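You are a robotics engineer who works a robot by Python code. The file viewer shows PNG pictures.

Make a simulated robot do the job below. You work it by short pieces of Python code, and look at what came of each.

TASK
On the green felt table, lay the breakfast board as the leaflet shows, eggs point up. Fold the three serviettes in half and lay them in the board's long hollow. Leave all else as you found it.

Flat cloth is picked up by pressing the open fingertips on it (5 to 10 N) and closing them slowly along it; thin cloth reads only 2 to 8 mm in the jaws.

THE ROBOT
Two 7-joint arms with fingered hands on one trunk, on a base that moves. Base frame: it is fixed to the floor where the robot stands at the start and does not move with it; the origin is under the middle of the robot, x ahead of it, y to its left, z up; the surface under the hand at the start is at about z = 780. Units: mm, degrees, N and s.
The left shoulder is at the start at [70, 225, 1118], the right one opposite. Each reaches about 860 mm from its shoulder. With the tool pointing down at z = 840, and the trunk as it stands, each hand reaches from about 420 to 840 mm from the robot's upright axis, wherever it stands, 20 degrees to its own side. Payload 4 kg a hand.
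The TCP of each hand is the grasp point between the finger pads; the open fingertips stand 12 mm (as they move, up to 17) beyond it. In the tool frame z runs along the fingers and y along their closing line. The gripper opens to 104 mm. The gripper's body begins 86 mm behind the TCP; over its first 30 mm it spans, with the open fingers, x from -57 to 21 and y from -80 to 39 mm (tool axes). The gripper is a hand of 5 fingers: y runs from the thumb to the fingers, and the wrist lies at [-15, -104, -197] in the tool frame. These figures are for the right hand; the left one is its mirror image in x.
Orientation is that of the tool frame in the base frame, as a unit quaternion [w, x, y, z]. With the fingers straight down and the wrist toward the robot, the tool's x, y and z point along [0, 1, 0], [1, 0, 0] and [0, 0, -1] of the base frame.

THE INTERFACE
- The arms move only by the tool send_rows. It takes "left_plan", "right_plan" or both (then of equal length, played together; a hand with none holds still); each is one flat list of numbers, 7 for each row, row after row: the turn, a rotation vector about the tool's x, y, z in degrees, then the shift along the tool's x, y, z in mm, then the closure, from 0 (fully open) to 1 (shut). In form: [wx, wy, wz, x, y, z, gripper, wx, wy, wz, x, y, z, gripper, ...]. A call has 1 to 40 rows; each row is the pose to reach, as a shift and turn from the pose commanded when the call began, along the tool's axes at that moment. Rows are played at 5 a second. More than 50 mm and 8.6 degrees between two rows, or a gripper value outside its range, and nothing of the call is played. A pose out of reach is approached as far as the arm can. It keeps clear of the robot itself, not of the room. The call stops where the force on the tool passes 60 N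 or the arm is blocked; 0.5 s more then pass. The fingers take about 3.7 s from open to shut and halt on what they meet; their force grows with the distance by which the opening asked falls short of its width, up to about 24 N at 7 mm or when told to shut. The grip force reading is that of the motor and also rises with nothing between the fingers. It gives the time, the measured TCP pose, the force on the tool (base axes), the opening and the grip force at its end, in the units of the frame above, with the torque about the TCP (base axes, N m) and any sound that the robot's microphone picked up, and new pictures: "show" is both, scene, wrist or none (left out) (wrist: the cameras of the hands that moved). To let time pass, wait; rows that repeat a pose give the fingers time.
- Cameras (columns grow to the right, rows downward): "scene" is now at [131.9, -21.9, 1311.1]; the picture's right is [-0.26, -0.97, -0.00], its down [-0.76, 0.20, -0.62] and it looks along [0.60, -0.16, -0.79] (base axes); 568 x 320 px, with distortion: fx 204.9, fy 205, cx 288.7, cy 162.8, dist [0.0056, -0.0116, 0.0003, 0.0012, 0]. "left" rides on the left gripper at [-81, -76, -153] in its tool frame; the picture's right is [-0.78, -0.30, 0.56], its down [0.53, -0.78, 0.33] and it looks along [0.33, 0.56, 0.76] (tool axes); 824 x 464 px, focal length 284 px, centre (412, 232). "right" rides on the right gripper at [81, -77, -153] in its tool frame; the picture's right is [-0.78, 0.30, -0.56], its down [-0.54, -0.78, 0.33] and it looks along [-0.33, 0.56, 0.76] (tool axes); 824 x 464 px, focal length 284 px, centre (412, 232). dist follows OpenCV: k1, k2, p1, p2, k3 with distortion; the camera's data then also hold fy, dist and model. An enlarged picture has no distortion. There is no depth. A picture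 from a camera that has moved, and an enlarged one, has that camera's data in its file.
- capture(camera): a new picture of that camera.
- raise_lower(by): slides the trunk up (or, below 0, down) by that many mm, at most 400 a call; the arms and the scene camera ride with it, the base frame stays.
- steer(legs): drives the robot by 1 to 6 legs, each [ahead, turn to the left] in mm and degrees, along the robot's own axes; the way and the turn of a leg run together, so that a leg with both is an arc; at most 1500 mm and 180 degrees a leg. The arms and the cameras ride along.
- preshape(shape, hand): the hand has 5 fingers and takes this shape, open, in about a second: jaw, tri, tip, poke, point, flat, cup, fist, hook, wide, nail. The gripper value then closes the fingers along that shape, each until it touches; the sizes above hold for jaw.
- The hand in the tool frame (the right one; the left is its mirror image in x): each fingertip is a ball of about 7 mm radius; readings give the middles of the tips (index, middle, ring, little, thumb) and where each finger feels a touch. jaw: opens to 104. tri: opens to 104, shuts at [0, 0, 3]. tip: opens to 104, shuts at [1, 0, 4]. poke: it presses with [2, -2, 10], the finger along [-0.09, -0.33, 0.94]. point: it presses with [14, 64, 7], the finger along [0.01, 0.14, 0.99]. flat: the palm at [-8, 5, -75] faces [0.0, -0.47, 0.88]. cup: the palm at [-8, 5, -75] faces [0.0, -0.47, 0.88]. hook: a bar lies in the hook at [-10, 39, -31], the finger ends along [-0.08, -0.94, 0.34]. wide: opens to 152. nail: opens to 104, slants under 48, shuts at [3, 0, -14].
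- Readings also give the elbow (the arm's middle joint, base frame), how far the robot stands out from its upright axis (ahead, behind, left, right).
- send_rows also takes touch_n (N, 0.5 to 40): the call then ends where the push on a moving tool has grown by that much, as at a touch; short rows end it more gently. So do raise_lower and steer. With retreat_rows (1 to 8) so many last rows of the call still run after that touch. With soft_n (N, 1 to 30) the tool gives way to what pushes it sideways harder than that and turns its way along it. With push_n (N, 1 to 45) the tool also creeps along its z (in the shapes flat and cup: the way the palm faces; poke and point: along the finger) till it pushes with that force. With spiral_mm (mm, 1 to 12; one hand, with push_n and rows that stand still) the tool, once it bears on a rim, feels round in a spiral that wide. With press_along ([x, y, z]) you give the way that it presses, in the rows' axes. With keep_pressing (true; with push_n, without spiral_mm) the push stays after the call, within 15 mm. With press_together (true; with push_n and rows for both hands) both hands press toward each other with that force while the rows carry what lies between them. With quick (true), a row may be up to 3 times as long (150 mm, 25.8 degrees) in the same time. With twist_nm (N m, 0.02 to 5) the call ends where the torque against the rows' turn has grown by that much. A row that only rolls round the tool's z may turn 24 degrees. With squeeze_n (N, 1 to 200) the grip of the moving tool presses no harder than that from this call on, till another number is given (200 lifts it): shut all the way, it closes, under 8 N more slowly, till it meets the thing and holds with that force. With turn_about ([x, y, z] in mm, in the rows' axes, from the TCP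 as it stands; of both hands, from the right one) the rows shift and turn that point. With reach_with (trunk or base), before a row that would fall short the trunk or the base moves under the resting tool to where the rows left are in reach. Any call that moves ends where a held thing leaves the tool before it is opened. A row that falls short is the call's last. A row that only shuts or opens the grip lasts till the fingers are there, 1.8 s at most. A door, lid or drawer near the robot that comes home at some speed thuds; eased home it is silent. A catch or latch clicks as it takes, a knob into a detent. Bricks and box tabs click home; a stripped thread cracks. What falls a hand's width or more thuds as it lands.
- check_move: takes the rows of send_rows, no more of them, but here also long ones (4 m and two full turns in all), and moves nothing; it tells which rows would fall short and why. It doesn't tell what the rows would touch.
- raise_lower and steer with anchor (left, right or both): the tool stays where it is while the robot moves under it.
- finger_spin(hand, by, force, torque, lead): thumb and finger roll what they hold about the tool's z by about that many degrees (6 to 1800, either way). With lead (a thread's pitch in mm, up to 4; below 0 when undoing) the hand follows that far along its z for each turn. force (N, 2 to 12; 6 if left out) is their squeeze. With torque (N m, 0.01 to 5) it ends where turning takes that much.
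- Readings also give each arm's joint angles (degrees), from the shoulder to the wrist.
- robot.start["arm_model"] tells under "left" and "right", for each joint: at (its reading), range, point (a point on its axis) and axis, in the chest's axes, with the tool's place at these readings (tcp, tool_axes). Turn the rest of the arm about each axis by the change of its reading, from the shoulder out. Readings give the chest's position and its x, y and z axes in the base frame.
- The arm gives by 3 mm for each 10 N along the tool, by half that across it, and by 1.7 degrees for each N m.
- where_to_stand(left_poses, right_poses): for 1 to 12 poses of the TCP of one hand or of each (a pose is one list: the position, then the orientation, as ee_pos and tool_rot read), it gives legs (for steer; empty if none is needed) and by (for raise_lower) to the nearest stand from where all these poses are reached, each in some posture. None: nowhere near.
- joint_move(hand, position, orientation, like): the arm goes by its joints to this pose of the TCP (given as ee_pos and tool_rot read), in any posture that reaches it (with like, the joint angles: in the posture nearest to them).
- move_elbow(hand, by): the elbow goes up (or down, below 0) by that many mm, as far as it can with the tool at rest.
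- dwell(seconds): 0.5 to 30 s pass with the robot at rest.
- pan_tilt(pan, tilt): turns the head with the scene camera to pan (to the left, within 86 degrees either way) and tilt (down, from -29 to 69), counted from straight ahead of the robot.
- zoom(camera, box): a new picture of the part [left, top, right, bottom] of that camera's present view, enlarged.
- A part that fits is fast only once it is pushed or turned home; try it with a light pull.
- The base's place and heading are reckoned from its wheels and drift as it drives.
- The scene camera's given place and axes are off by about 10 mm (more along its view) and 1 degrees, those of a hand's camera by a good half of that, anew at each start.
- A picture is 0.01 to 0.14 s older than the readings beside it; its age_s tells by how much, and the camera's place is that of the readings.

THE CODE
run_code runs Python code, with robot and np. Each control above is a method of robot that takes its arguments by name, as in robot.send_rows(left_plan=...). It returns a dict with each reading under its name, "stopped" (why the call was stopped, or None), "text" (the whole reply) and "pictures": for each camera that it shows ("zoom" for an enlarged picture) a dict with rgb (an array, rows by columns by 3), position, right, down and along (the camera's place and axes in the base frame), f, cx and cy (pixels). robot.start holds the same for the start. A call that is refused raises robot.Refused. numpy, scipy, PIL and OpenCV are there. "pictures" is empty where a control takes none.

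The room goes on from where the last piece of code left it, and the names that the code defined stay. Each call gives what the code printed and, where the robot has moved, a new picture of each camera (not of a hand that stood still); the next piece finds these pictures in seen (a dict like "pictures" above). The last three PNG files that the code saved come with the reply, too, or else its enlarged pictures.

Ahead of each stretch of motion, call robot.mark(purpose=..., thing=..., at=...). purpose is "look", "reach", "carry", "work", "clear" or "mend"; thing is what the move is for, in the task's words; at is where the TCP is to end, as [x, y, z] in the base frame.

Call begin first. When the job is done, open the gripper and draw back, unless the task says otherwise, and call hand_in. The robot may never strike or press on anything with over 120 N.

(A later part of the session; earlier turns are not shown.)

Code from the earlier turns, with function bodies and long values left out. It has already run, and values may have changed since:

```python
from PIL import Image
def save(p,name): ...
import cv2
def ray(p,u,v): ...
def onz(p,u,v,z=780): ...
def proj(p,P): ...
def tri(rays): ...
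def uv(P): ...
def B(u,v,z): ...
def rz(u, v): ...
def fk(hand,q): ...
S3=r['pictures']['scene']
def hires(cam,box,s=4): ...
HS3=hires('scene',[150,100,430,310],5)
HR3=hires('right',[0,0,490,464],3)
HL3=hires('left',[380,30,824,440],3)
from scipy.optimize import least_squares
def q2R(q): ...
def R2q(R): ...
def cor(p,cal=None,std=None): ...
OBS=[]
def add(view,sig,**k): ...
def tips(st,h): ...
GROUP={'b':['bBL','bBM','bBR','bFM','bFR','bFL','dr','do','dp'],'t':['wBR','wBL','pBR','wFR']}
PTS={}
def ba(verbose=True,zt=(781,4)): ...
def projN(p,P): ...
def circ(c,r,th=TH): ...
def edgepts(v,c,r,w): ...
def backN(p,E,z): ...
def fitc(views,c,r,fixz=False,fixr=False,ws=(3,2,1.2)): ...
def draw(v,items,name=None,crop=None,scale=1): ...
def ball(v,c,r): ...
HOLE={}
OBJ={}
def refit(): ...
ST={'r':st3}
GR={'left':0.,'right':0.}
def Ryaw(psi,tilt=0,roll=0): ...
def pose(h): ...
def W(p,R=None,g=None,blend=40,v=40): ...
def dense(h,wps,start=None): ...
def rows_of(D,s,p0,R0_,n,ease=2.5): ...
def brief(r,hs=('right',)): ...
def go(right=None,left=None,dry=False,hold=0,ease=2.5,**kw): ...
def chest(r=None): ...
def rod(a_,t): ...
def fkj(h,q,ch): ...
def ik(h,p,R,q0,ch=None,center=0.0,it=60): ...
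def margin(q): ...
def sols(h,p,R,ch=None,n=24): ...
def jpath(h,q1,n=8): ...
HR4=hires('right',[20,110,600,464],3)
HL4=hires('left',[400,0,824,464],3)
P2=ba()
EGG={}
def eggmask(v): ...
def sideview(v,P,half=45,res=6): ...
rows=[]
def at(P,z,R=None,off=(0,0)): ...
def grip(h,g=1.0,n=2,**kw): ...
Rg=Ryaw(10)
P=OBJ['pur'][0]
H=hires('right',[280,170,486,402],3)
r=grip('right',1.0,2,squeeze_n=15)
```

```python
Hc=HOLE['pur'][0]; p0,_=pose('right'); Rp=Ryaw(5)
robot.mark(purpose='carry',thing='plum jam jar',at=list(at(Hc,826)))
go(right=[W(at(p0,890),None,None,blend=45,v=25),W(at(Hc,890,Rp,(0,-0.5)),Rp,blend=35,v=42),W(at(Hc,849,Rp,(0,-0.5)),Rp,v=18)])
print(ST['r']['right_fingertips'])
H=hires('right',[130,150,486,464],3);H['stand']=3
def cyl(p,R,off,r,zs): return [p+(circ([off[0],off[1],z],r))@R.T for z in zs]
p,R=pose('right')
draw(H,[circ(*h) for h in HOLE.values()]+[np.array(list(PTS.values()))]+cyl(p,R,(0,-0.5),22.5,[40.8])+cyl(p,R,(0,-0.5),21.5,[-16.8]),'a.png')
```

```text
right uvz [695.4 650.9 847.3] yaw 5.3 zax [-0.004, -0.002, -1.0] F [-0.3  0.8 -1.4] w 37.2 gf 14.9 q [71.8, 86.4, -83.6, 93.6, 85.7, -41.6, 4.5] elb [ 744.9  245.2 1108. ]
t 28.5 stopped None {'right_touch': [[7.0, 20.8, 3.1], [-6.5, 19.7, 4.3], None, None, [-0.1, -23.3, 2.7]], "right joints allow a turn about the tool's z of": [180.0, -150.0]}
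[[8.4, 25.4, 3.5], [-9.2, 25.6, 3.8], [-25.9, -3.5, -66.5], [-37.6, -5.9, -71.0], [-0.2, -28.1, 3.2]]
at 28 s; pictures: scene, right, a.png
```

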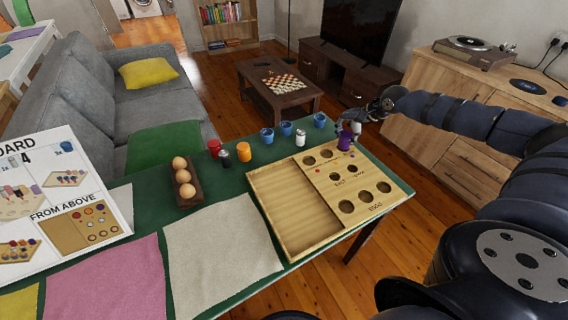

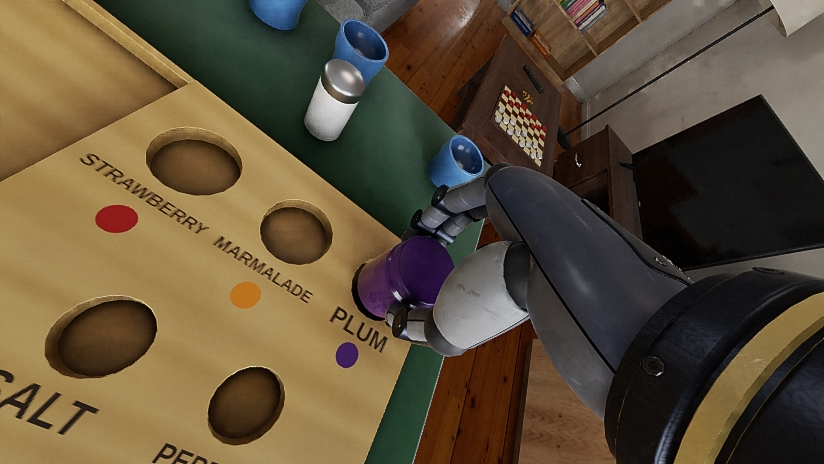

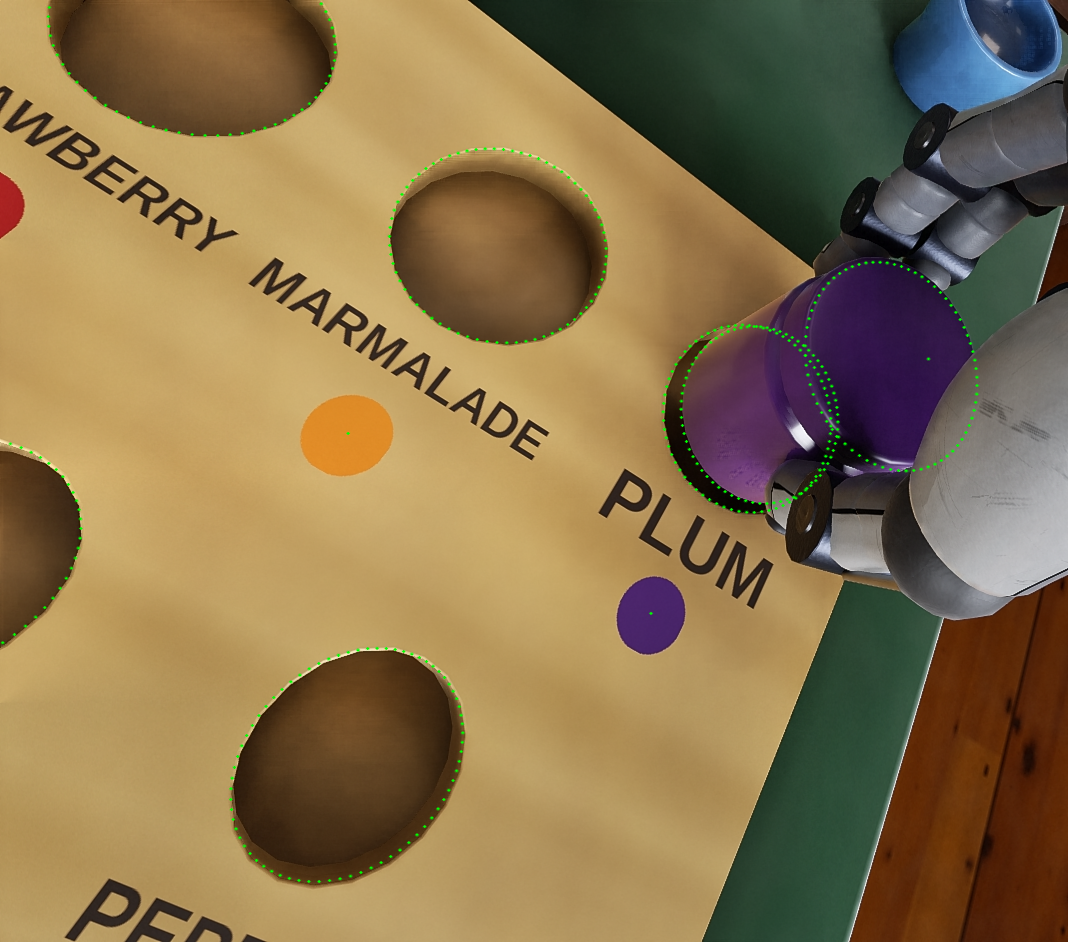

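```python
H5=H
def down(h,target,v=5,touch=6,**kw):
    p,R=pose(h); d=np.array(target)-p; n=max(1,int(np.ceil(np.linalg.norm(d)/v)))
    rows=[]
    for k in range(1,n+1):
        e=d*k/n; e[:2]=d[:2]*min(1,k/min(n,1)); rows+=[0,0,0]+[round(float(x),2) for x in e@R]+[GR[h]]
    r=robot.send_rows(show='none',touch_n=touch,**{h+'_plan':rows},**kw); ST['r']=r; brief(r,[h]); return r
r=down('right',at(Hc,822,Rp,(0,-0.5)))
```

```text
right uvz [694.2 651.5 827.9] yaw 5.3 zax [-0.006, -0.001, -1.0] F [0.6 0.6 2.4] w 37.3 gf 14.6 q [69.6, 85.5, -84.4, 92.8, 84.8, -38.4, 5.0] elb [ 744.9  249.3 1104. ]
t 30.4 stopped stopped in row 6 (right hand): the force on the tool changed by as much as was asked; the commanded pose now lies on the row's line, as far along as the tool got {'right_touch': [[7.3, 20.0, 4.7], [-7.5, 20.0, 3.5], None, None, [1.3, -24.1, 3.5]], "right joints allow a turn about the tool's z of": [180.0, -140.0], 'stopped in row 6 (right hand)': "the force on the tool changed by as much as was asked; the commanded pose now lies on the row's line, as far along as the tool got"}
at 30 s; pictures: scene, right
```

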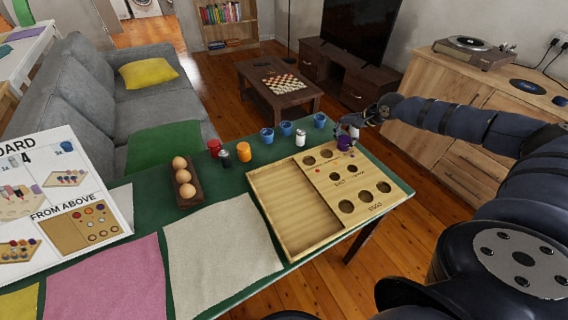

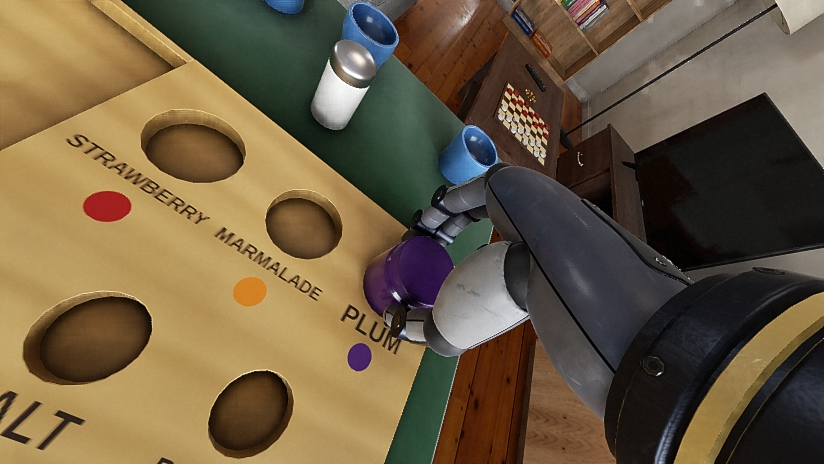

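```python
robot.mark(purpose='clear',thing='plum jam jar',at=list(at(Hc,885)))
grip('right',0.36,1)
P=OBJ['ora'][0]; Rg=Ryaw(0); p0,_=pose('right')
robot.mark(purpose='reach',thing='marmalade jar',at=list(at(P,820)))
go(right=[W(at(p0,905),None,None,blend=38,v=25),W(at(P,905,Rg,(0,-0.3)),Rg,blend=35,v=42),W(at(P,820,Rg,(0,-0.3)),Rg,v=18)])
H=hires('right',[280,170,486,402],3);H['stand']=3
draw(H,[circ(*OBJ['ora'])]+[ball(H,p,7) for p in tips(ST['r'],'right')],'a.png')
```

```text
right uvz [694.1 651.6 827.1] yaw 5.3 zax [-0.004, -0.002, -1.0] F [-1.1  0.9  1.3] w 66.7 gf 0.0 q [69.6, 85.5, -84.5, 92.8, 84.8, -38.5, 5.0] elb [ 744.6  250.2 1104. ]
t 31.9 stopped None {'left_mean force': [0.32, -1.9, 0.31], 'right_mean force': [0.67, 0.3, 1.81], "right joints allow a turn about the tool's z of": [180.0, -140.0]}
[[9.2, 40.8, 4.2], [-9.1, 40.1, 3.5], [-25.1, -5.8, -57.0], [-37.7, -8.0, -63.4], [0.2, -42.1, 2.8]]
right uvz [359.2 794.1 820.1] yaw -0.3 zax [0.002, -0.004, -1.0] F [ 0.7 -0.  -0.5] w 66.3 gf 0.0 q [74.6, 36.3, -84.1, 84.2, 47.4, -63.0, 57.7] elb [ 592.2  471.3 1046. ]
t 35.9 stopped None {"right joints allow a turn about the tool's z of": [100.0, -100.0]}
at 36 s; pictures: scene, right, a.png
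```

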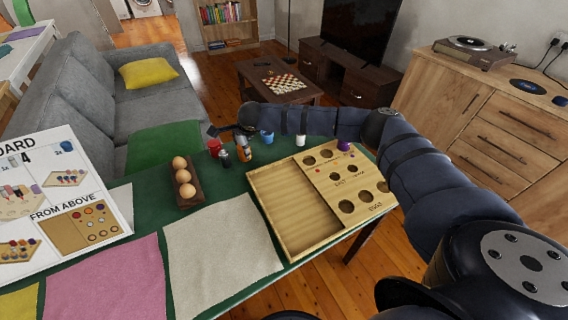

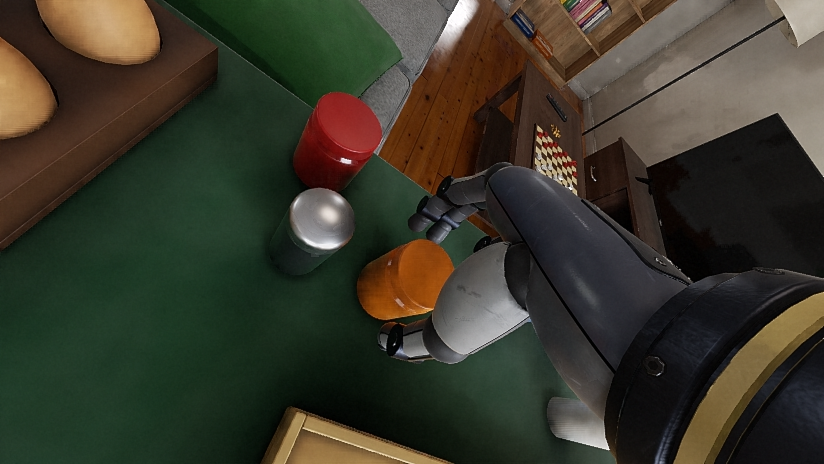

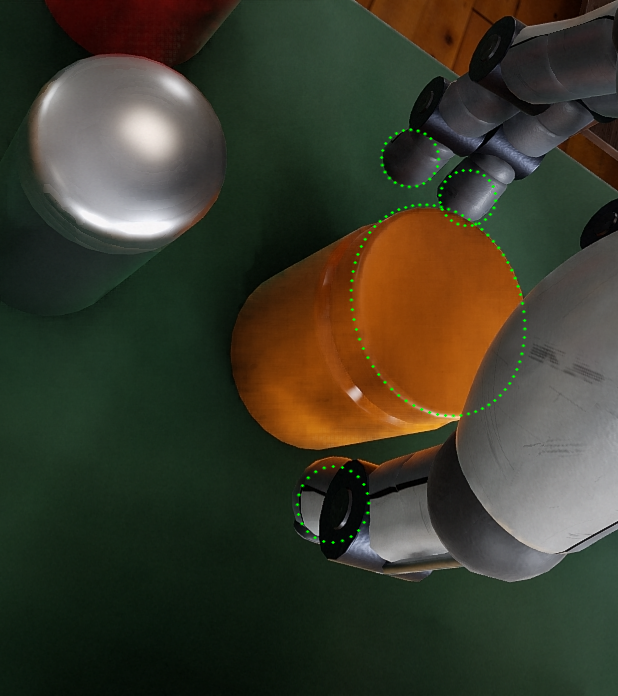

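```python
def tcenter(r,h='right',rad=22.5):
    T=np.array([t for t in r[h+'_touch'] if t is not None])
    s=least_squares(lambda c:np.linalg.norm(T[:,:2]-c,axis=1)-rad,[0,0.]); return s.x
r=grip('right',1.0,1); off=tcenter(r); print(off); zg=pose('right')[0][2]
Hc=HOLE['ora'][0]; p0,_=pose('right'); Rp=Ryaw(0)
robot.mark(purpose='carry',thing='marmalade jar',at=list(at(Hc,828)))
go(right=[W(at(p0,897),None,None,blend=40,v=25),W(at(Hc,897,Rp,(0,-0.7)),Rp,blend=35,v=42),W(at(Hc,849,Rp,(0,-0.7)),Rp,v=18)])
def look(items,box=[230,170,486,402],name='a.png'):
    H=hires('right',box,3);H['stand']=3; draw(H,items,name); return H
p,R=pose('right'); print(tcenter(ST['r']))
H=look([circ(*h) for h in HOLE.values()]+cyl(p,R,(0,-0.7),22.5,[zg-779.4])+cyl(p,R,(0,-0.7),21.5,[zg-837]))
```

```text
right uvz [359.2 794.3 820.3] yaw -0.3 zax [0.002, -0.001, -1.0] F [ 0.9  0.5 -0.4] w 36.5 gf 10.6 q [74.6, 36.4, -84.1, 84.3, 47.3, -63.0, 57.7] elb [ 593.2  471.6 1046. ]
t 38.0 stopped None {'left_mean force': [0.12, -1.07, 0.25], 'right_mean force': [-0.28, -0.73, -0.41], 'right_touch': [[8.3, 18.3, 4.0], [-7.7, 18.6, 3.2], None, None, [0.1, -26.6, 2.5]], "right joints allow a turn about the tool's z of": [100.0, -100.0]}
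[[8.9, 21.8, 4.6], [-8.7, 22.8, 4.1], [-25.3, -7.3, -59.5], [-36.0, -8.0, -65.1], [-0.1, -30.6, 2.8]]
[-0.  -3.1]
right uvz [620.4 652.5 848. ] yaw -0.3 zax [0.002, -0.001, -1.0] F [ 0.   2.3 -0.2] w 34.3 gf 15.4 q [71.1, 83.3, -82.3, 106.3, 64.7, -47.5, 34.0] elb [ 742.5  262.1 1101. ]
t 41.4 stopped None {'right_touch': [[6.8, 18.3, 3.7], [-7.8, 17.5, 3.9], None, None, [0.1, -26.7, 3.2]], "right joints allow a turn about the tool's z of": [150.0, -180.0]}
[ 0.5 -3.7]
at 41 s; pictures: scene, right, a.png
```

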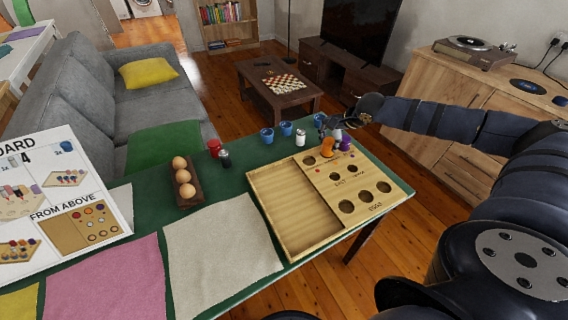

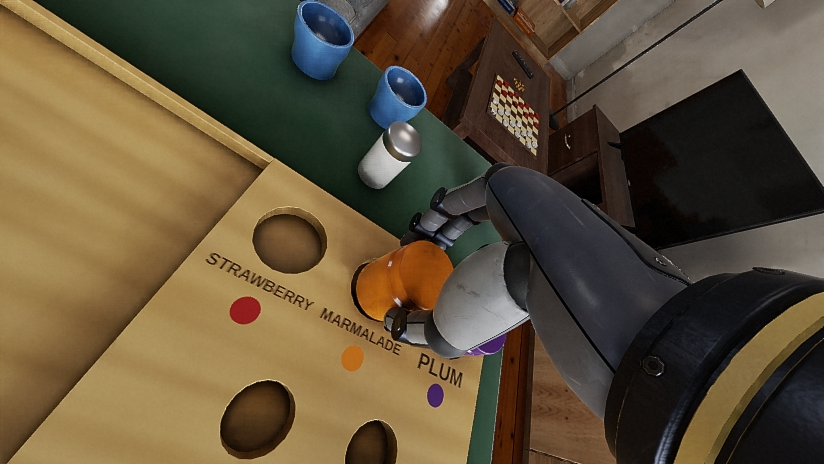

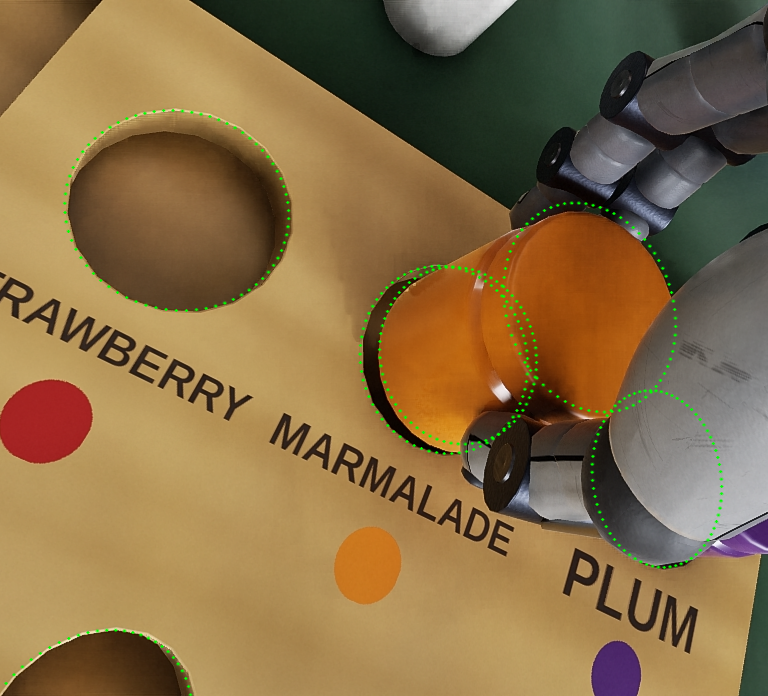

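```python
def down(h,target,v=5,touch=6,lat=1,**kw):
    p,R=pose(h); d=np.array(target)-p; n=max(1,int(np.ceil(abs(d[2])/v)))
    zs=[d[2]*k/n for k in range(1,n+1)]
    if np.linalg.norm(d[:2])>1.5: zs=[-1.0]+zs
    rows=[]
    for z in zs: rows+=[0,0,0]+[round(float(x),2) for x in np.array([d[0],d[1],z])@R]+[GR[h]]
    r=robot.send_rows(show='none',touch_n=touch,**{h+'_plan':rows},**kw); ST['r']=r; brief(r,[h]); return r
r=down('right',at(Hc,824,Rp,(0.2,-3.2)))
```

```text
right uvz [619.7 655.4 828. ] yaw 0.2 zax [0.002, 0.006, -1.0] F [0.  0.6 4.5] w 34.3 gf 14.5 q [68.7, 82.1, -83.2, 104.8, 62.5, -44.0, 34.9] elb [ 740.9  267.9 1097. ]
t 43.1 stopped None {'right_touch': [[7.1, 17.0, 4.0], [-8.4, 18.1, 4.0], None, None, [-1.1, -26.0, 3.5]], "right joints allow a turn about the tool's z of": [150.0, -180.0]}
at 43 s; pictures: scene, right
```

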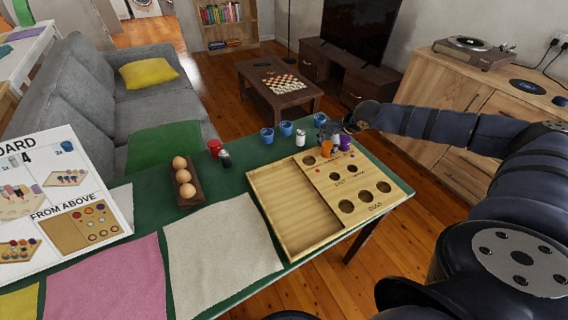

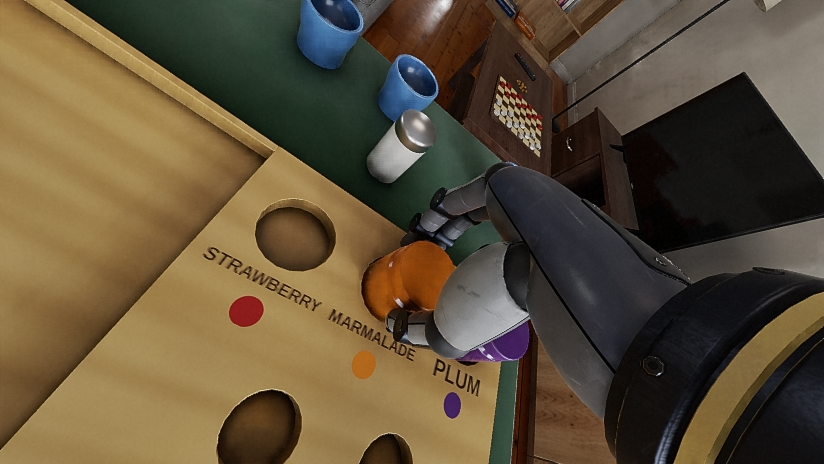

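```python
robot.mark(purpose='clear',thing='marmalade jar',at=list(at(Hc,885)))
grip('right',0.36,1)
P=OBJ['red'][0]; Rg=Ryaw(-25); p0,_=pose('right')
robot.mark(purpose='reach',thing='strawberry jar',at=list(at(P,820)))
go(right=[W(at(p0,905),None,None,blend=38,v=25),W(at(P,905,Rg,(0,0.5)),Rg,blend=35,v=42),W(at(P,820,Rg,(0,0.5)),Rg,v=18)])
H=look([circ(*OBJ['red'])]+[ball(H,p,7) for p in tips(ST['r'],'right')])
```

```text
right uvz [620.3 656.2 828.3] yaw 0.2 zax [0.002, 0.006, -1.0] F [ 0.1  0.1 -1. ] w 69.0 gf 0.1 q [68.7, 82.2, -83.1, 104.8, 62.6, -44.1, 34.8] elb [ 741.2  266.9 1097. ]
t 45.4 stopped None {'left_mean force': [-0.09, -0.2, 0.75], 'right_mean force': [-0.07, -0.24, -0.85], "right joints allow a turn about the tool's z of": [150.0, -180.0]}
[[9.1, 39.8, 3.9], [-8.1, 40.1, 4.0], [-25.0, -7.2, -55.3], [-37.5, -8.2, -62.1], [0.2, -41.6, 2.4]]
right uvz [274.4 855.2 815.8] yaw -25.1 zax [-0.005, -0.004, -1.0] F [2.1 1.8 0.2] w 69.0 gf 0.1 q [76.5, 9.5, -83.6, 53.2, 41.2, -74.1, 76.3] elb [ 447.3  521.5 1043. ]
t 49.7 stopped None {"right joints allow a turn about the tool's z of": [30.0, -90.0]}
at 50 s; pictures: scene, right, a.png
```

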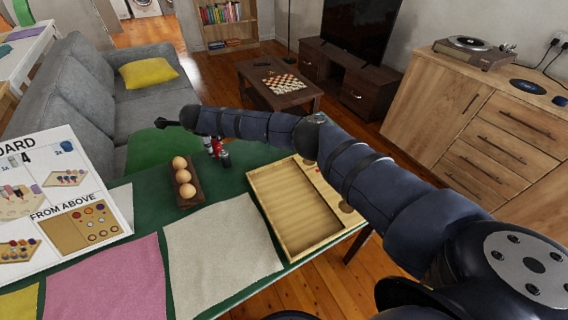

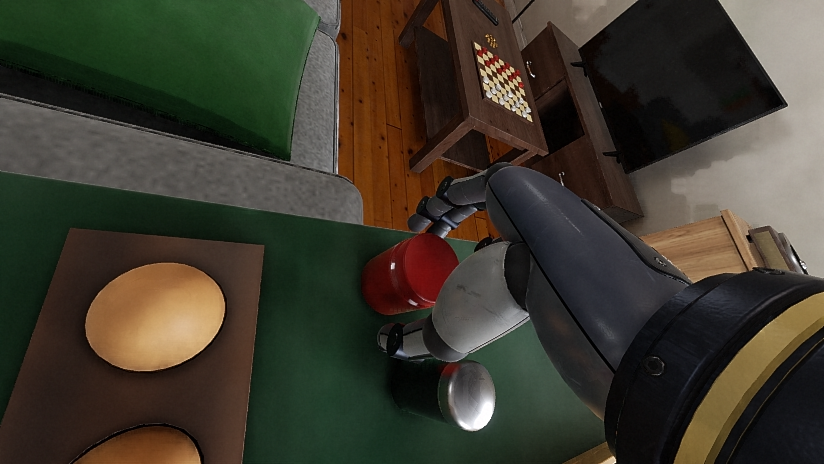

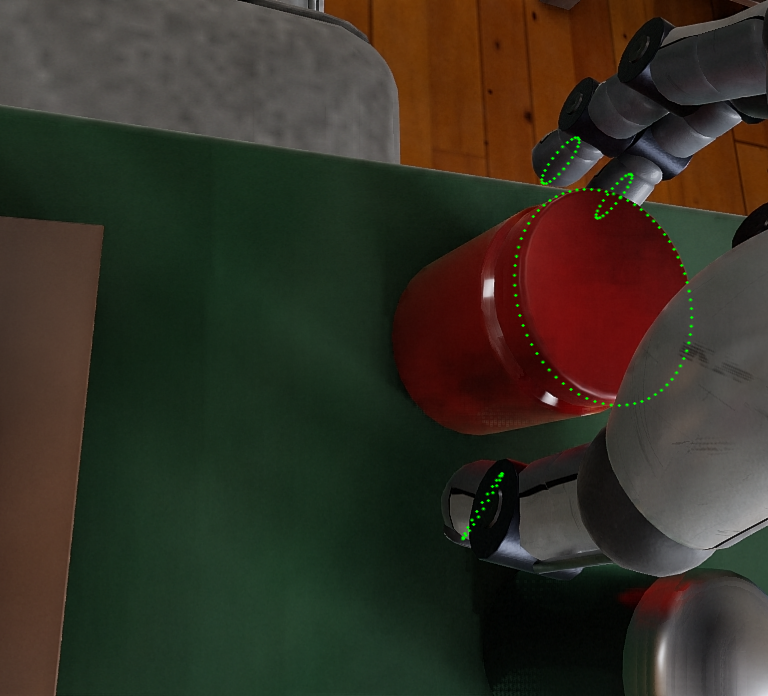

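```python
def cmdpose(h):
    p,R=pose(h)
    c=robot.check_move(**{h+'_plan':[0,0,0,0,0,0,GR[h]]})
    T=np.array(c[h+' fingertips at the last pose, as now bent (base frame)'],float); F=np.array(ST['r'][h+'_fingertips'])
    return (T-F@R.T).mean(0),R
print(uv(cmdpose('right')[0]),uv(pose('right')[0]))
r=grip('right',1.0,2); off=tcenter(r); print(off); zg=pose('right')[0][2]
Hc=HOLE['red'][0]; p0,_=pose('right'); Rp=Ryaw(-10)
robot.mark(purpose='carry',thing='strawberry jar',at=list(at(Hc,824)))
go(right=[W(at(p0,900),None,None,blend=18,v=25),W(at(Hc,900,Rp,off),Rp,blend=35,v=42),W(at(Hc,zg+29,Rp,off),Rp,v=18)])
p,R=pose('right'); off=(off+tcenter(ST['r']))/2; print(off); print(uv(cmdpose('right')[0]),uv(pose('right')[0]))
H=look([circ(*h) for h in HOLE.values()]+cyl(p,R,off,22.5,[zg-779.4])+cyl(p,R,off,21.5,[zg-837]))
```

```text
[274.2 854.8 816. ] [274.4 855.2 815.8]
right uvz [274.7 855.2 815.9] yaw -25.1 zax [-0.003, -0.003, -1.0] F [2.5 2.3 0.1] w 35.8 gf 10.1 q [76.5, 9.5, -83.6, 53.3, 41.2, -74.1, 76.3] elb [ 447.3  521.5 1043. ]
t 52.0 stopped None {'left_mean force': [-0.2, -0.09, 2.34], 'right_mean force': [1.49, -2.63, 0.25], 'right_touch': [[8.2, 19.4, 3.8], [-6.3, 18.8, 4.2], None, None, [-0.1, -24.3, 2.7]], "right joints allow a turn about the tool's z of": [30.0, -90.0]}
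[[8.7, 25.0, 4.2], [-9.2, 23.6, 4.3], [-24.2, -6.7, -62.3], [-35.9, -8.3, -67.7], [-0.1, -30.5, 3.2]]
[ 1.9 -2.1]
right uvz [546.4 653.8 845.6] yaw -10.0 zax [0.001, -0.001, -1.0] F [-0.3  1.7 -2. ] w 35.5 gf 14.9 q [68.2, 75.1, -79.0, 115.1, 48.7, -62.2, 61.0] elb [ 730.1  304.3 1083. ]
t 55.9 stopped None {'right_touch': [[8.6, 19.4, 4.0], [-7.1, 19.1, 3.8], None, None, [-0.9, -24.9, 3.3]], "right joints allow a turn about the tool's z of": [120.0, -210.0]}
[ 1.5 -2.1]
[546.8 654.  846. ] [546.4 653.8 845.6]
at 56 s; pictures: scene, right, a.png
```

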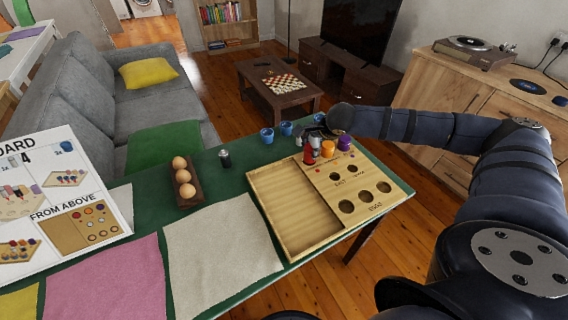

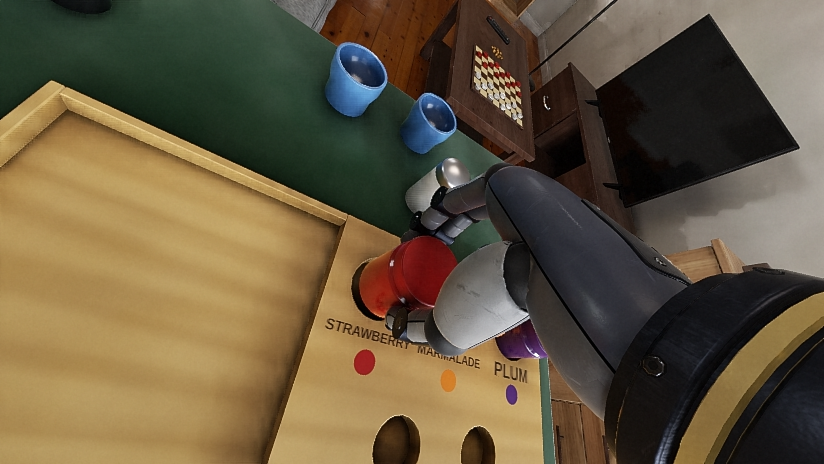

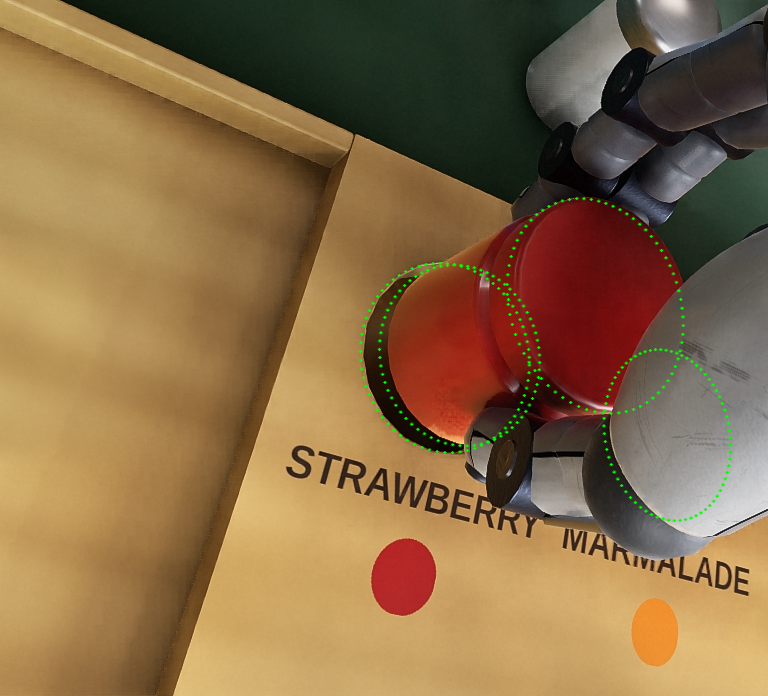

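```python
def fitarc(v,c,r,span=65,ws=(4,2,1.2),fixr=True,sign=1):
    c=np.array(c,float); p=cor(v); d=(p['position']-c)[:2]*sign; d/=np.linalg.norm(d)
    for w in ws:
        E=edgepts(v,c,r,w); Q=backN(p,E,c[2])[:,:2]; n=Q-c[:2]; n/=np.linalg.norm(n,axis=1)[:,None]; Q=Q[n@d>np.cos(np.radians(span))]
        s=least_squares(lambda x:np.r_[np.linalg.norm(Q-x[:2],axis=1)-(r if fixr else x[2]),(x[2]-r)*1e-3],[*c[:2],r],loss='cauchy',f_scale=0.3); c[:2]=s.x[:2]
        if not fixr: r=s.x[2]
    return c,r,float(np.median(np.abs(s.fun))),len(Q)
cb=p+R@np.array([0,-1.5,zg-779.4-1])
c,r_,e,n=fitarc(H,cb,22.5); print(uv(c),r_,e,n,R.T@(c-p)); print(fitarc(H,cb,22.5,fixr=False)[1:])
ch,r2,e,n=fitarc(H,Hc,24.35); print(uv(ch),uv(Hc),e,n)
draw(H,[circ(c,22.5),circ(ch,24.35)],'a.png',crop=[300,150,700,500],scale=2);
```

```text
[546.1 652.7 810.1] 22.5 0.09386857393384673 26 [ 0.2 -1.1 35.5]
(np.float64(22.89313905312641), 0.018488140850699608, 26)
[545.9 653.1 800.3] [545.  653.  800.3] 0.0937048239159104 26
at 56 s; pictures: a.png
```

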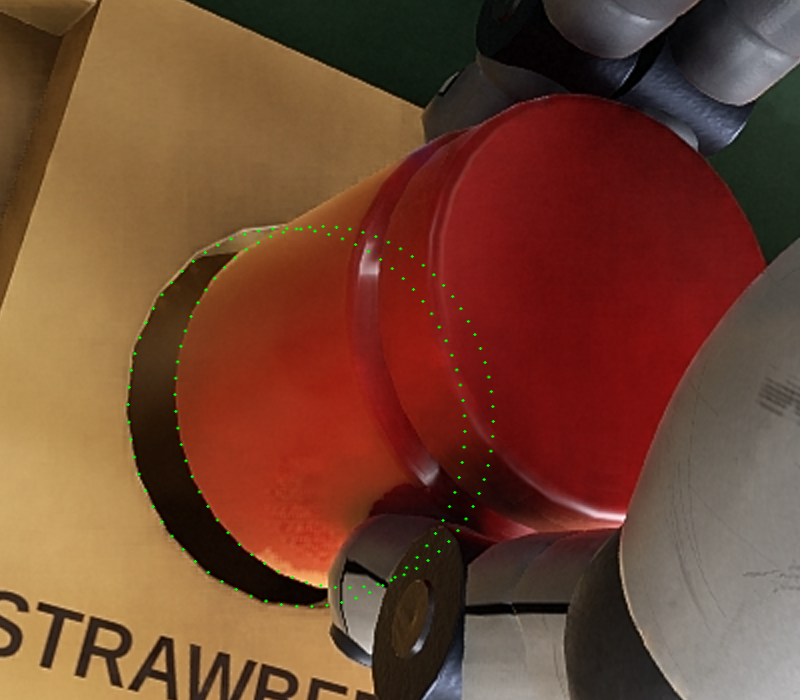

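```python
_dense=dense
def dense(h,wps,start=None): return _dense(h,wps,cmdpose(h) if start is None else start)
def down(h,dxy,z,v=5,touch=6,**kw):
    p,R=cmdpose(h); dz=z-p[2]; n=max(1,int(np.ceil(abs(dz)/v)))
    zs=[dz*k/n for k in range(1,n+1)]
    if np.linalg.norm(dxy[:2])>1.5: zs=[-1.0]+zs
    rows=[]
    for z_ in zs: rows+=[0,0,0]+[round(float(x),2) for x in np.array([dxy[0],dxy[1],z_])@R]+[GR[h]]
    r=robot.send_rows(show='none',touch_n=touch,**{h+'_plan':rows},**kw); ST['r']=r; brief(r,[h]); return r
r=down('right',ch-c,zg+5.5)
Ha=hires('right',[280,60,520,250],3);Ha['stand']=3
HS6=hires('scene',[200,105,340,180],5);HS6['stand']=3
save(HS6,'a.png')
for n,vs in (('salt',[HR3,HS3,H5]),):
    pass
```

```text
right uvz [546.2 653.8 823.8] yaw -10.1 zax [0.001, -0.001, -1.0] F [ 1.2 -0.5  0.4] w 35.4 gf 14.7 q [68.6, 74.4, -83.1, 114.0, 46.0, -59.4, 63.3] elb [ 728.4  307.  1080. ]
t 57.7 stopped stopped in row 5 (right hand): the force on the tool changed by as much as was asked; the commanded pose now lies on the row's line, as far along as the tool got {'right_touch': [[8.6, 19.1, 4.3], [-7.0, 18.9, 4.9], None, None, [-1.4, -24.6, 3.4]], "right joints allow a turn about the tool's z of": [120.0, -200.0], 'stopped in row 5 (right hand)': "the force on the tool changed by as much as was asked; the commanded pose now lies on the row's line, as far along as the tool got"}
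at 58 s; pictures: scene, right, a.png
```

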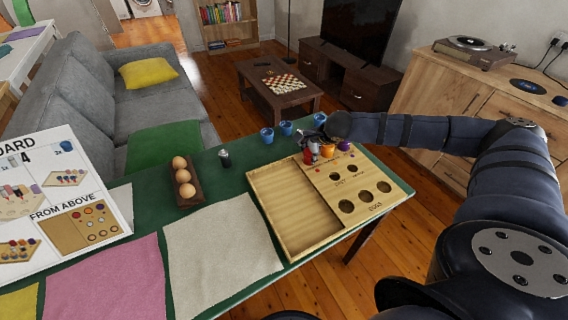

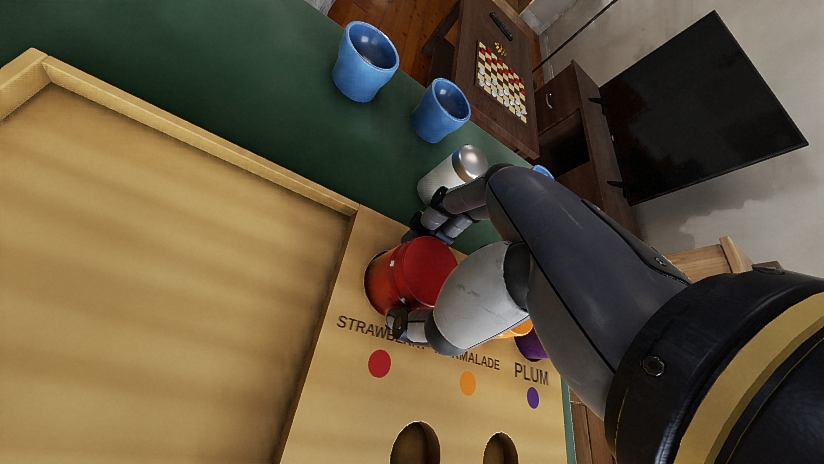

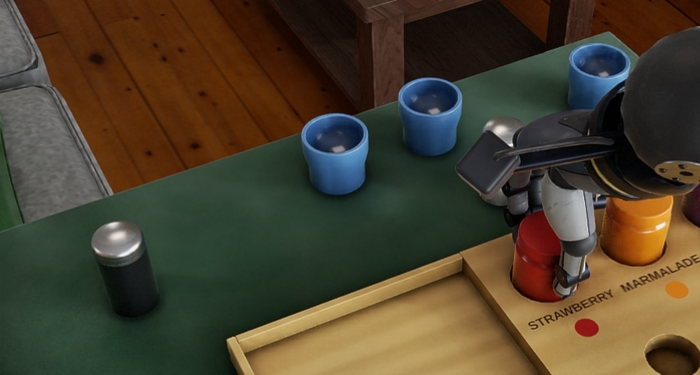

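```python
for n,c0,r0,vs in [('salt',B(577,765,780.4),16.5,[HS3,HR3,HL3,HR4]),('pep',B(289.4,786.3,780.4),16.5,[HS6,HL4,HR4]),('c1',B(470,837,780.4),21.5,[HS3,HR3,HL3,Ha]),('c2',B(556,843,780.4),21.5,[HS3,HL3,Ha]),('c3',B(705,823,780.4),21.5,[HS3,H5])]:
    for v in vs:
        try:
            c,r_,e,k=fitarc(v,c0,r0,span=75,ws=(5,3,1.5),fixr=False); print(n,v['cam'],uv(c),round(r_,1),round(e,2),k)
        except Exception as ex: print(n,'x',ex)
its=[]
for n,c0,vs in [('c1',B(470,837,824),[HS6,HR3,HL3,Ha]),('c2',B(556,843,824),[HS6,HR3,HL3,Ha]),('c3',B(705,823,824),[HS3,HR3,H5])]:
    for v in vs:
        c,r_,e,k=fitarc(v,c0,24.5,span=85,ws=(4,2,1.2),fixr=False,sign=-1); print(n,'top',v['cam'],uv(c),round(r_,1),round(e,2),k)
ims=[sideview(v,P,40,5)[0] for v,P in [(Ha,B(470,837,803)),(HR3,B(470,837,803)),(HR3,B(577,765,812)),(HL3,B(470,837,803))]]
print([round(sideview(v,P,40,5)[1]) for v,P in [(Ha,B(470,837,803)),(HR3,B(470,837,803)),(HR3,B(577,765,812)),(HL3,B(470,837,803))]])
Image.fromarray(np.hstack(ims)).save('a.png')
```

```text
salt scene [576.7 762.8 780.4] 17.0 0.08 30
salt right [576.7 761.  780.4] 16.8 0.04 30
salt left [576.  762.2 780.4] 17.0 0.02 30
salt right [575.3 762.1 780.4] 17.0 0.06 30
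pep scene [289.3 786.4 780.4] 16.8 0.08 30
pep left [289.5 786.2 780.4] 18.1 0.25 30
pep right [289.4 786.3 780.4] 16.9 0.04 25
c1 scene [471.1 836.7 780.4] 20.4 0.06 30
c1 right [471.6 836.3 780.4] 21.5 0.05 30
c1 left [470.8 837.9 780.4] 22.0 0.02 30
c1 right [472.  837.5 780.4] 21.9 0.08 30
c2 scene [558.2 844.6 780.4] 21.2 0.09 30
c2 left [557.7 844.8 780.4] 22.0 0.03 30
c2 right [558.8 844.  780.4] 21.8 0.04 30
c3 scene [706.2 825.1 780.4] 24.1 0.12 30
c3 right [705.9 822.4 780.4] 22.3 0.35 27
c1 top scene [470.4 837.3 824. ] 25.4 0.05 34
c1 top right [471.8 835.4 824. ] 25.1 0.1 34
c1 top left [470.2 837.2 824. ] 25.3 0.02 34
c1 top right [472.2 838.3 824. ] 24.5 0.0 1
c2 top scene [556.5 846.2 824. ] 23.3 0.1 34
c2 top right [558.4 842.4 824. ] 25.0 0.08 34
c2 top left [556.8 844.1 824. ] 25.3 0.03 34
c2 top right [558.1 842.4 824. ] 24.9 0.08 34
c3 top scene [704.6 822.3 824. ] 23.9 0.07 34
c3 top right [705.3 822.  824. ] 23.0 0.16 34
c3 top right [710.5 825.4 824. ] 18.7 0.13 14
[35, 38, 43, 55]
at 58 s; pictures: a.png
```

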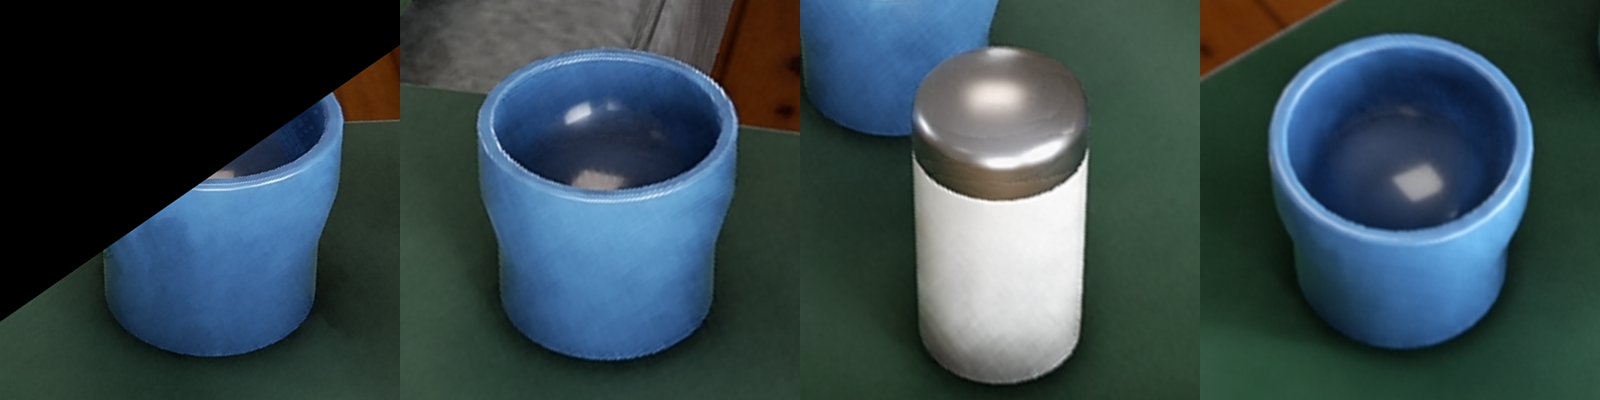

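```python
robot.mark(purpose='clear',thing='strawberry jar',at=list(at(Hc,885)))
grip('right',0.40,1)
P=B(576.3,762,0); Rg=Ryaw(-5); p0,_=pose('right')
robot.mark(purpose='reach',thing='salt',at=list(at(P,822)))
go(right=[W(at(p0,895),None,None,blend=25,v=25),W(at(P,895,Rg,(0,0.5)),Rg,0.46,blend=25,v=30),W(at(P,822,Rg,(0,0.5)),Rg,v=18)])
H=look([circ(at(P,780.4),17)]+[ball(H,p,7) for p in tips(ST['r'],'right')])
```

```text
right uvz [546.1 653.9 823.4] yaw -10.0 zax [0.002, -0.004, -1.0] F [ 1.3  0.9 -0.2] w 64.9 gf 0.0 q [68.5, 74.4, -83.1, 114.0, 46.0, -59.4, 63.3] elb [ 728.4  307.  1080. ]
t 59.2 stopped None {'left_mean force': [-0.84, -1.24, 1.26], 'right_mean force': [0.09, -1.26, 0.16], "right joints allow a turn about the tool's z of": [120.0, -200.0]}
[[9.0, 38.6, 5.3], [-8.8, 37.1, 3.7], [-25.4, -6.3, -56.8], [-37.1, -7.3, -63.7], [0.4, -39.9, 2.9]]
right uvz [576.4 761.4 822.7] yaw -5.0 zax [-0.003, 0.003, -1.0] F [-0.4  0.5  0.6] w 57.6 gf 0.1 q [70.3, 61.8, -79.3, 86.5, 58.4, -51.8, 39.8] elb [ 696.   369.7 1062. ]
t 62.2 stopped None {"right joints allow a turn about the tool's z of": [130.0, -90.0]}
at 62 s; pictures: scene, right, a.png
```

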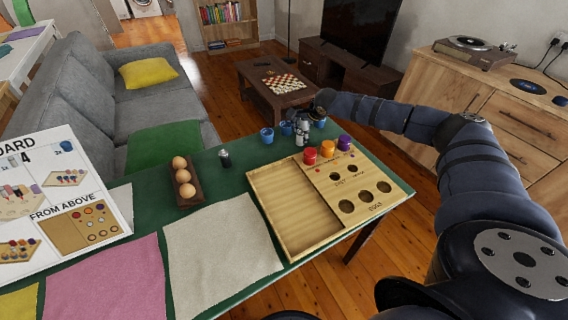

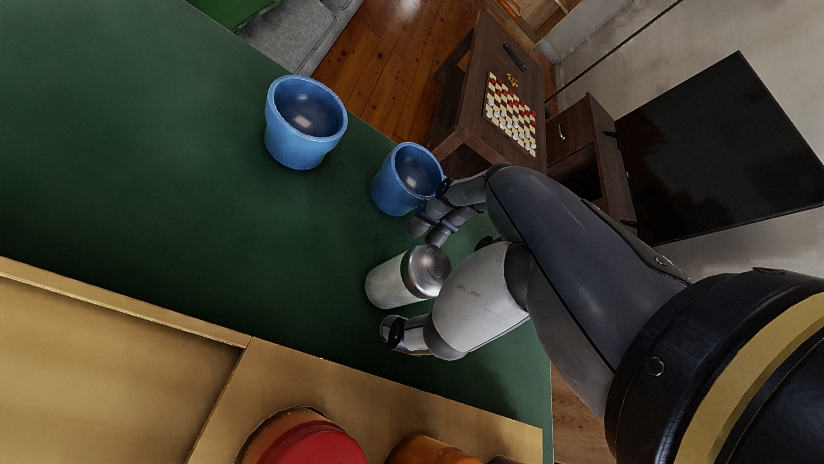

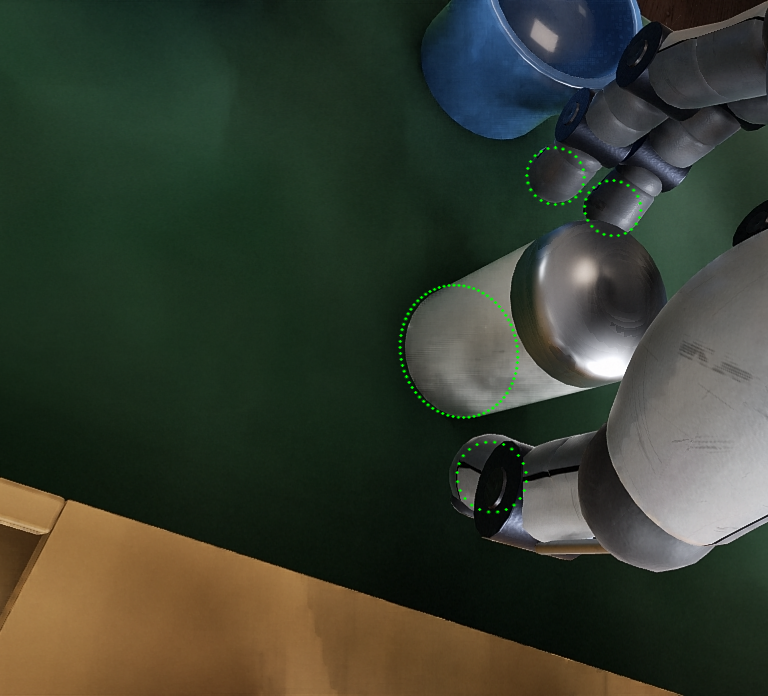

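```python
def carry(name,Hc,Rp,rad,hr,zc,hov=28,b1=25,rb=None):
    global zg,off,H,c,ch
    r=grip('right',1.0,2); off=tcenter(r,rad=rad); off[0]*=0.3; print('off',off); zg=pose('right')[0][2]; p0,_=pose('right')
    robot.mark(purpose='carry',thing=name,at=list(at(Hc,zg+8)))
    go(right=[W(at(p0,zc),None,None,blend=b1,v=25),W(at(Hc,zc,Rp,off),Rp,blend=25,v=40),W(at(Hc,zg+hov,Rp,off),Rp,v=18)])
    measure(Hc,rb or rad,hr)
def measure(Hc,rad,hr):
    global H,c,ch
    p,R=pose('right'); H=hires('right',[280,170,486,402],4);H['stand']=3
    cb=p+R@np.array([off[0],off[1],zg-779.4-0.7])
    c,r_,e,n=fitarc(H,cb,rad,ws=(3,2,1.2)); print('obj',uv(c),round(e,2),n,'intool',R.T@(c-p),'free r',fitarc(H,c,rad,fixr=False,ws=(1.2,))[1])
    ch,r2,e,n=fitarc(H,Hc,hr,ws=(2,1.2)); print('hole',uv(ch),uv(Hc),round(e,2),n,'delta',uv(ch-c))
    draw(H,[circ(c,rad),circ(ch,hr)],'a.png')
Hc=HOLE['salt'][0]
carry('salt',Hc,Ryaw(0),17,18.4,912)
```

```text
right uvz [576.2 761.5 822.3] yaw -5.0 zax [-0.002, 0.001, -1.0] F [-1.  -0.2  0.9] w 25.2 gf 14.8 q [70.2, 61.8, -79.3, 86.5, 58.3, -51.7, 39.8] elb [ 696.   369.7 1062. ]
t 64.3 stopped None {'left_mean force': [0.07, -0.49, 0.79], 'right_mean force': [0.62, 0.41, 0.73], 'right_touch': [[7.2, 15.2, 4.0], [-7.1, 16.7, 4.5], None, None, [1.2, -16.6, 3.2]], "right joints allow a turn about the tool's z of": [130.0, -90.0]}
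[[8.8, 19.0, 4.5], [-9.1, 20.4, 3.8], [-24.6, -7.2, -61.5], [-36.0, -7.8, -66.6], [0.3, -22.5, 2.7]]
off [-0.4  0.5]
right uvz [579.7 552.6 850.4] yaw -0.1 zax [-0.004, -0.002, -1.0] F [-0.2  0.8 -1.7] w 25.4 gf 14.7 q [66.7, 96.7, -83.1, 128.9, 54.3, -47.3, 48.3] elb [ 748.3  190.1 1127. ]
t 67.6 stopped None {'right_touch': [[6.8, 15.1, 4.5], [-7.7, 16.1, 3.2], None, None, [1.3, -16.1, 3.1]], "right joints allow a turn about the tool's z of": [120.0, -210.0]}
obj [581.  553.5 808.2] 0.01 26 intool [-1.5  1.  42.2] free r 17.072134217625592
hole [581.4 553.6 800.3] [580.9 553.3 800.3] 0.01 26 delta [ 0.4  0.1 -7.9]
at 68 s; pictures: scene, right, a.png
```

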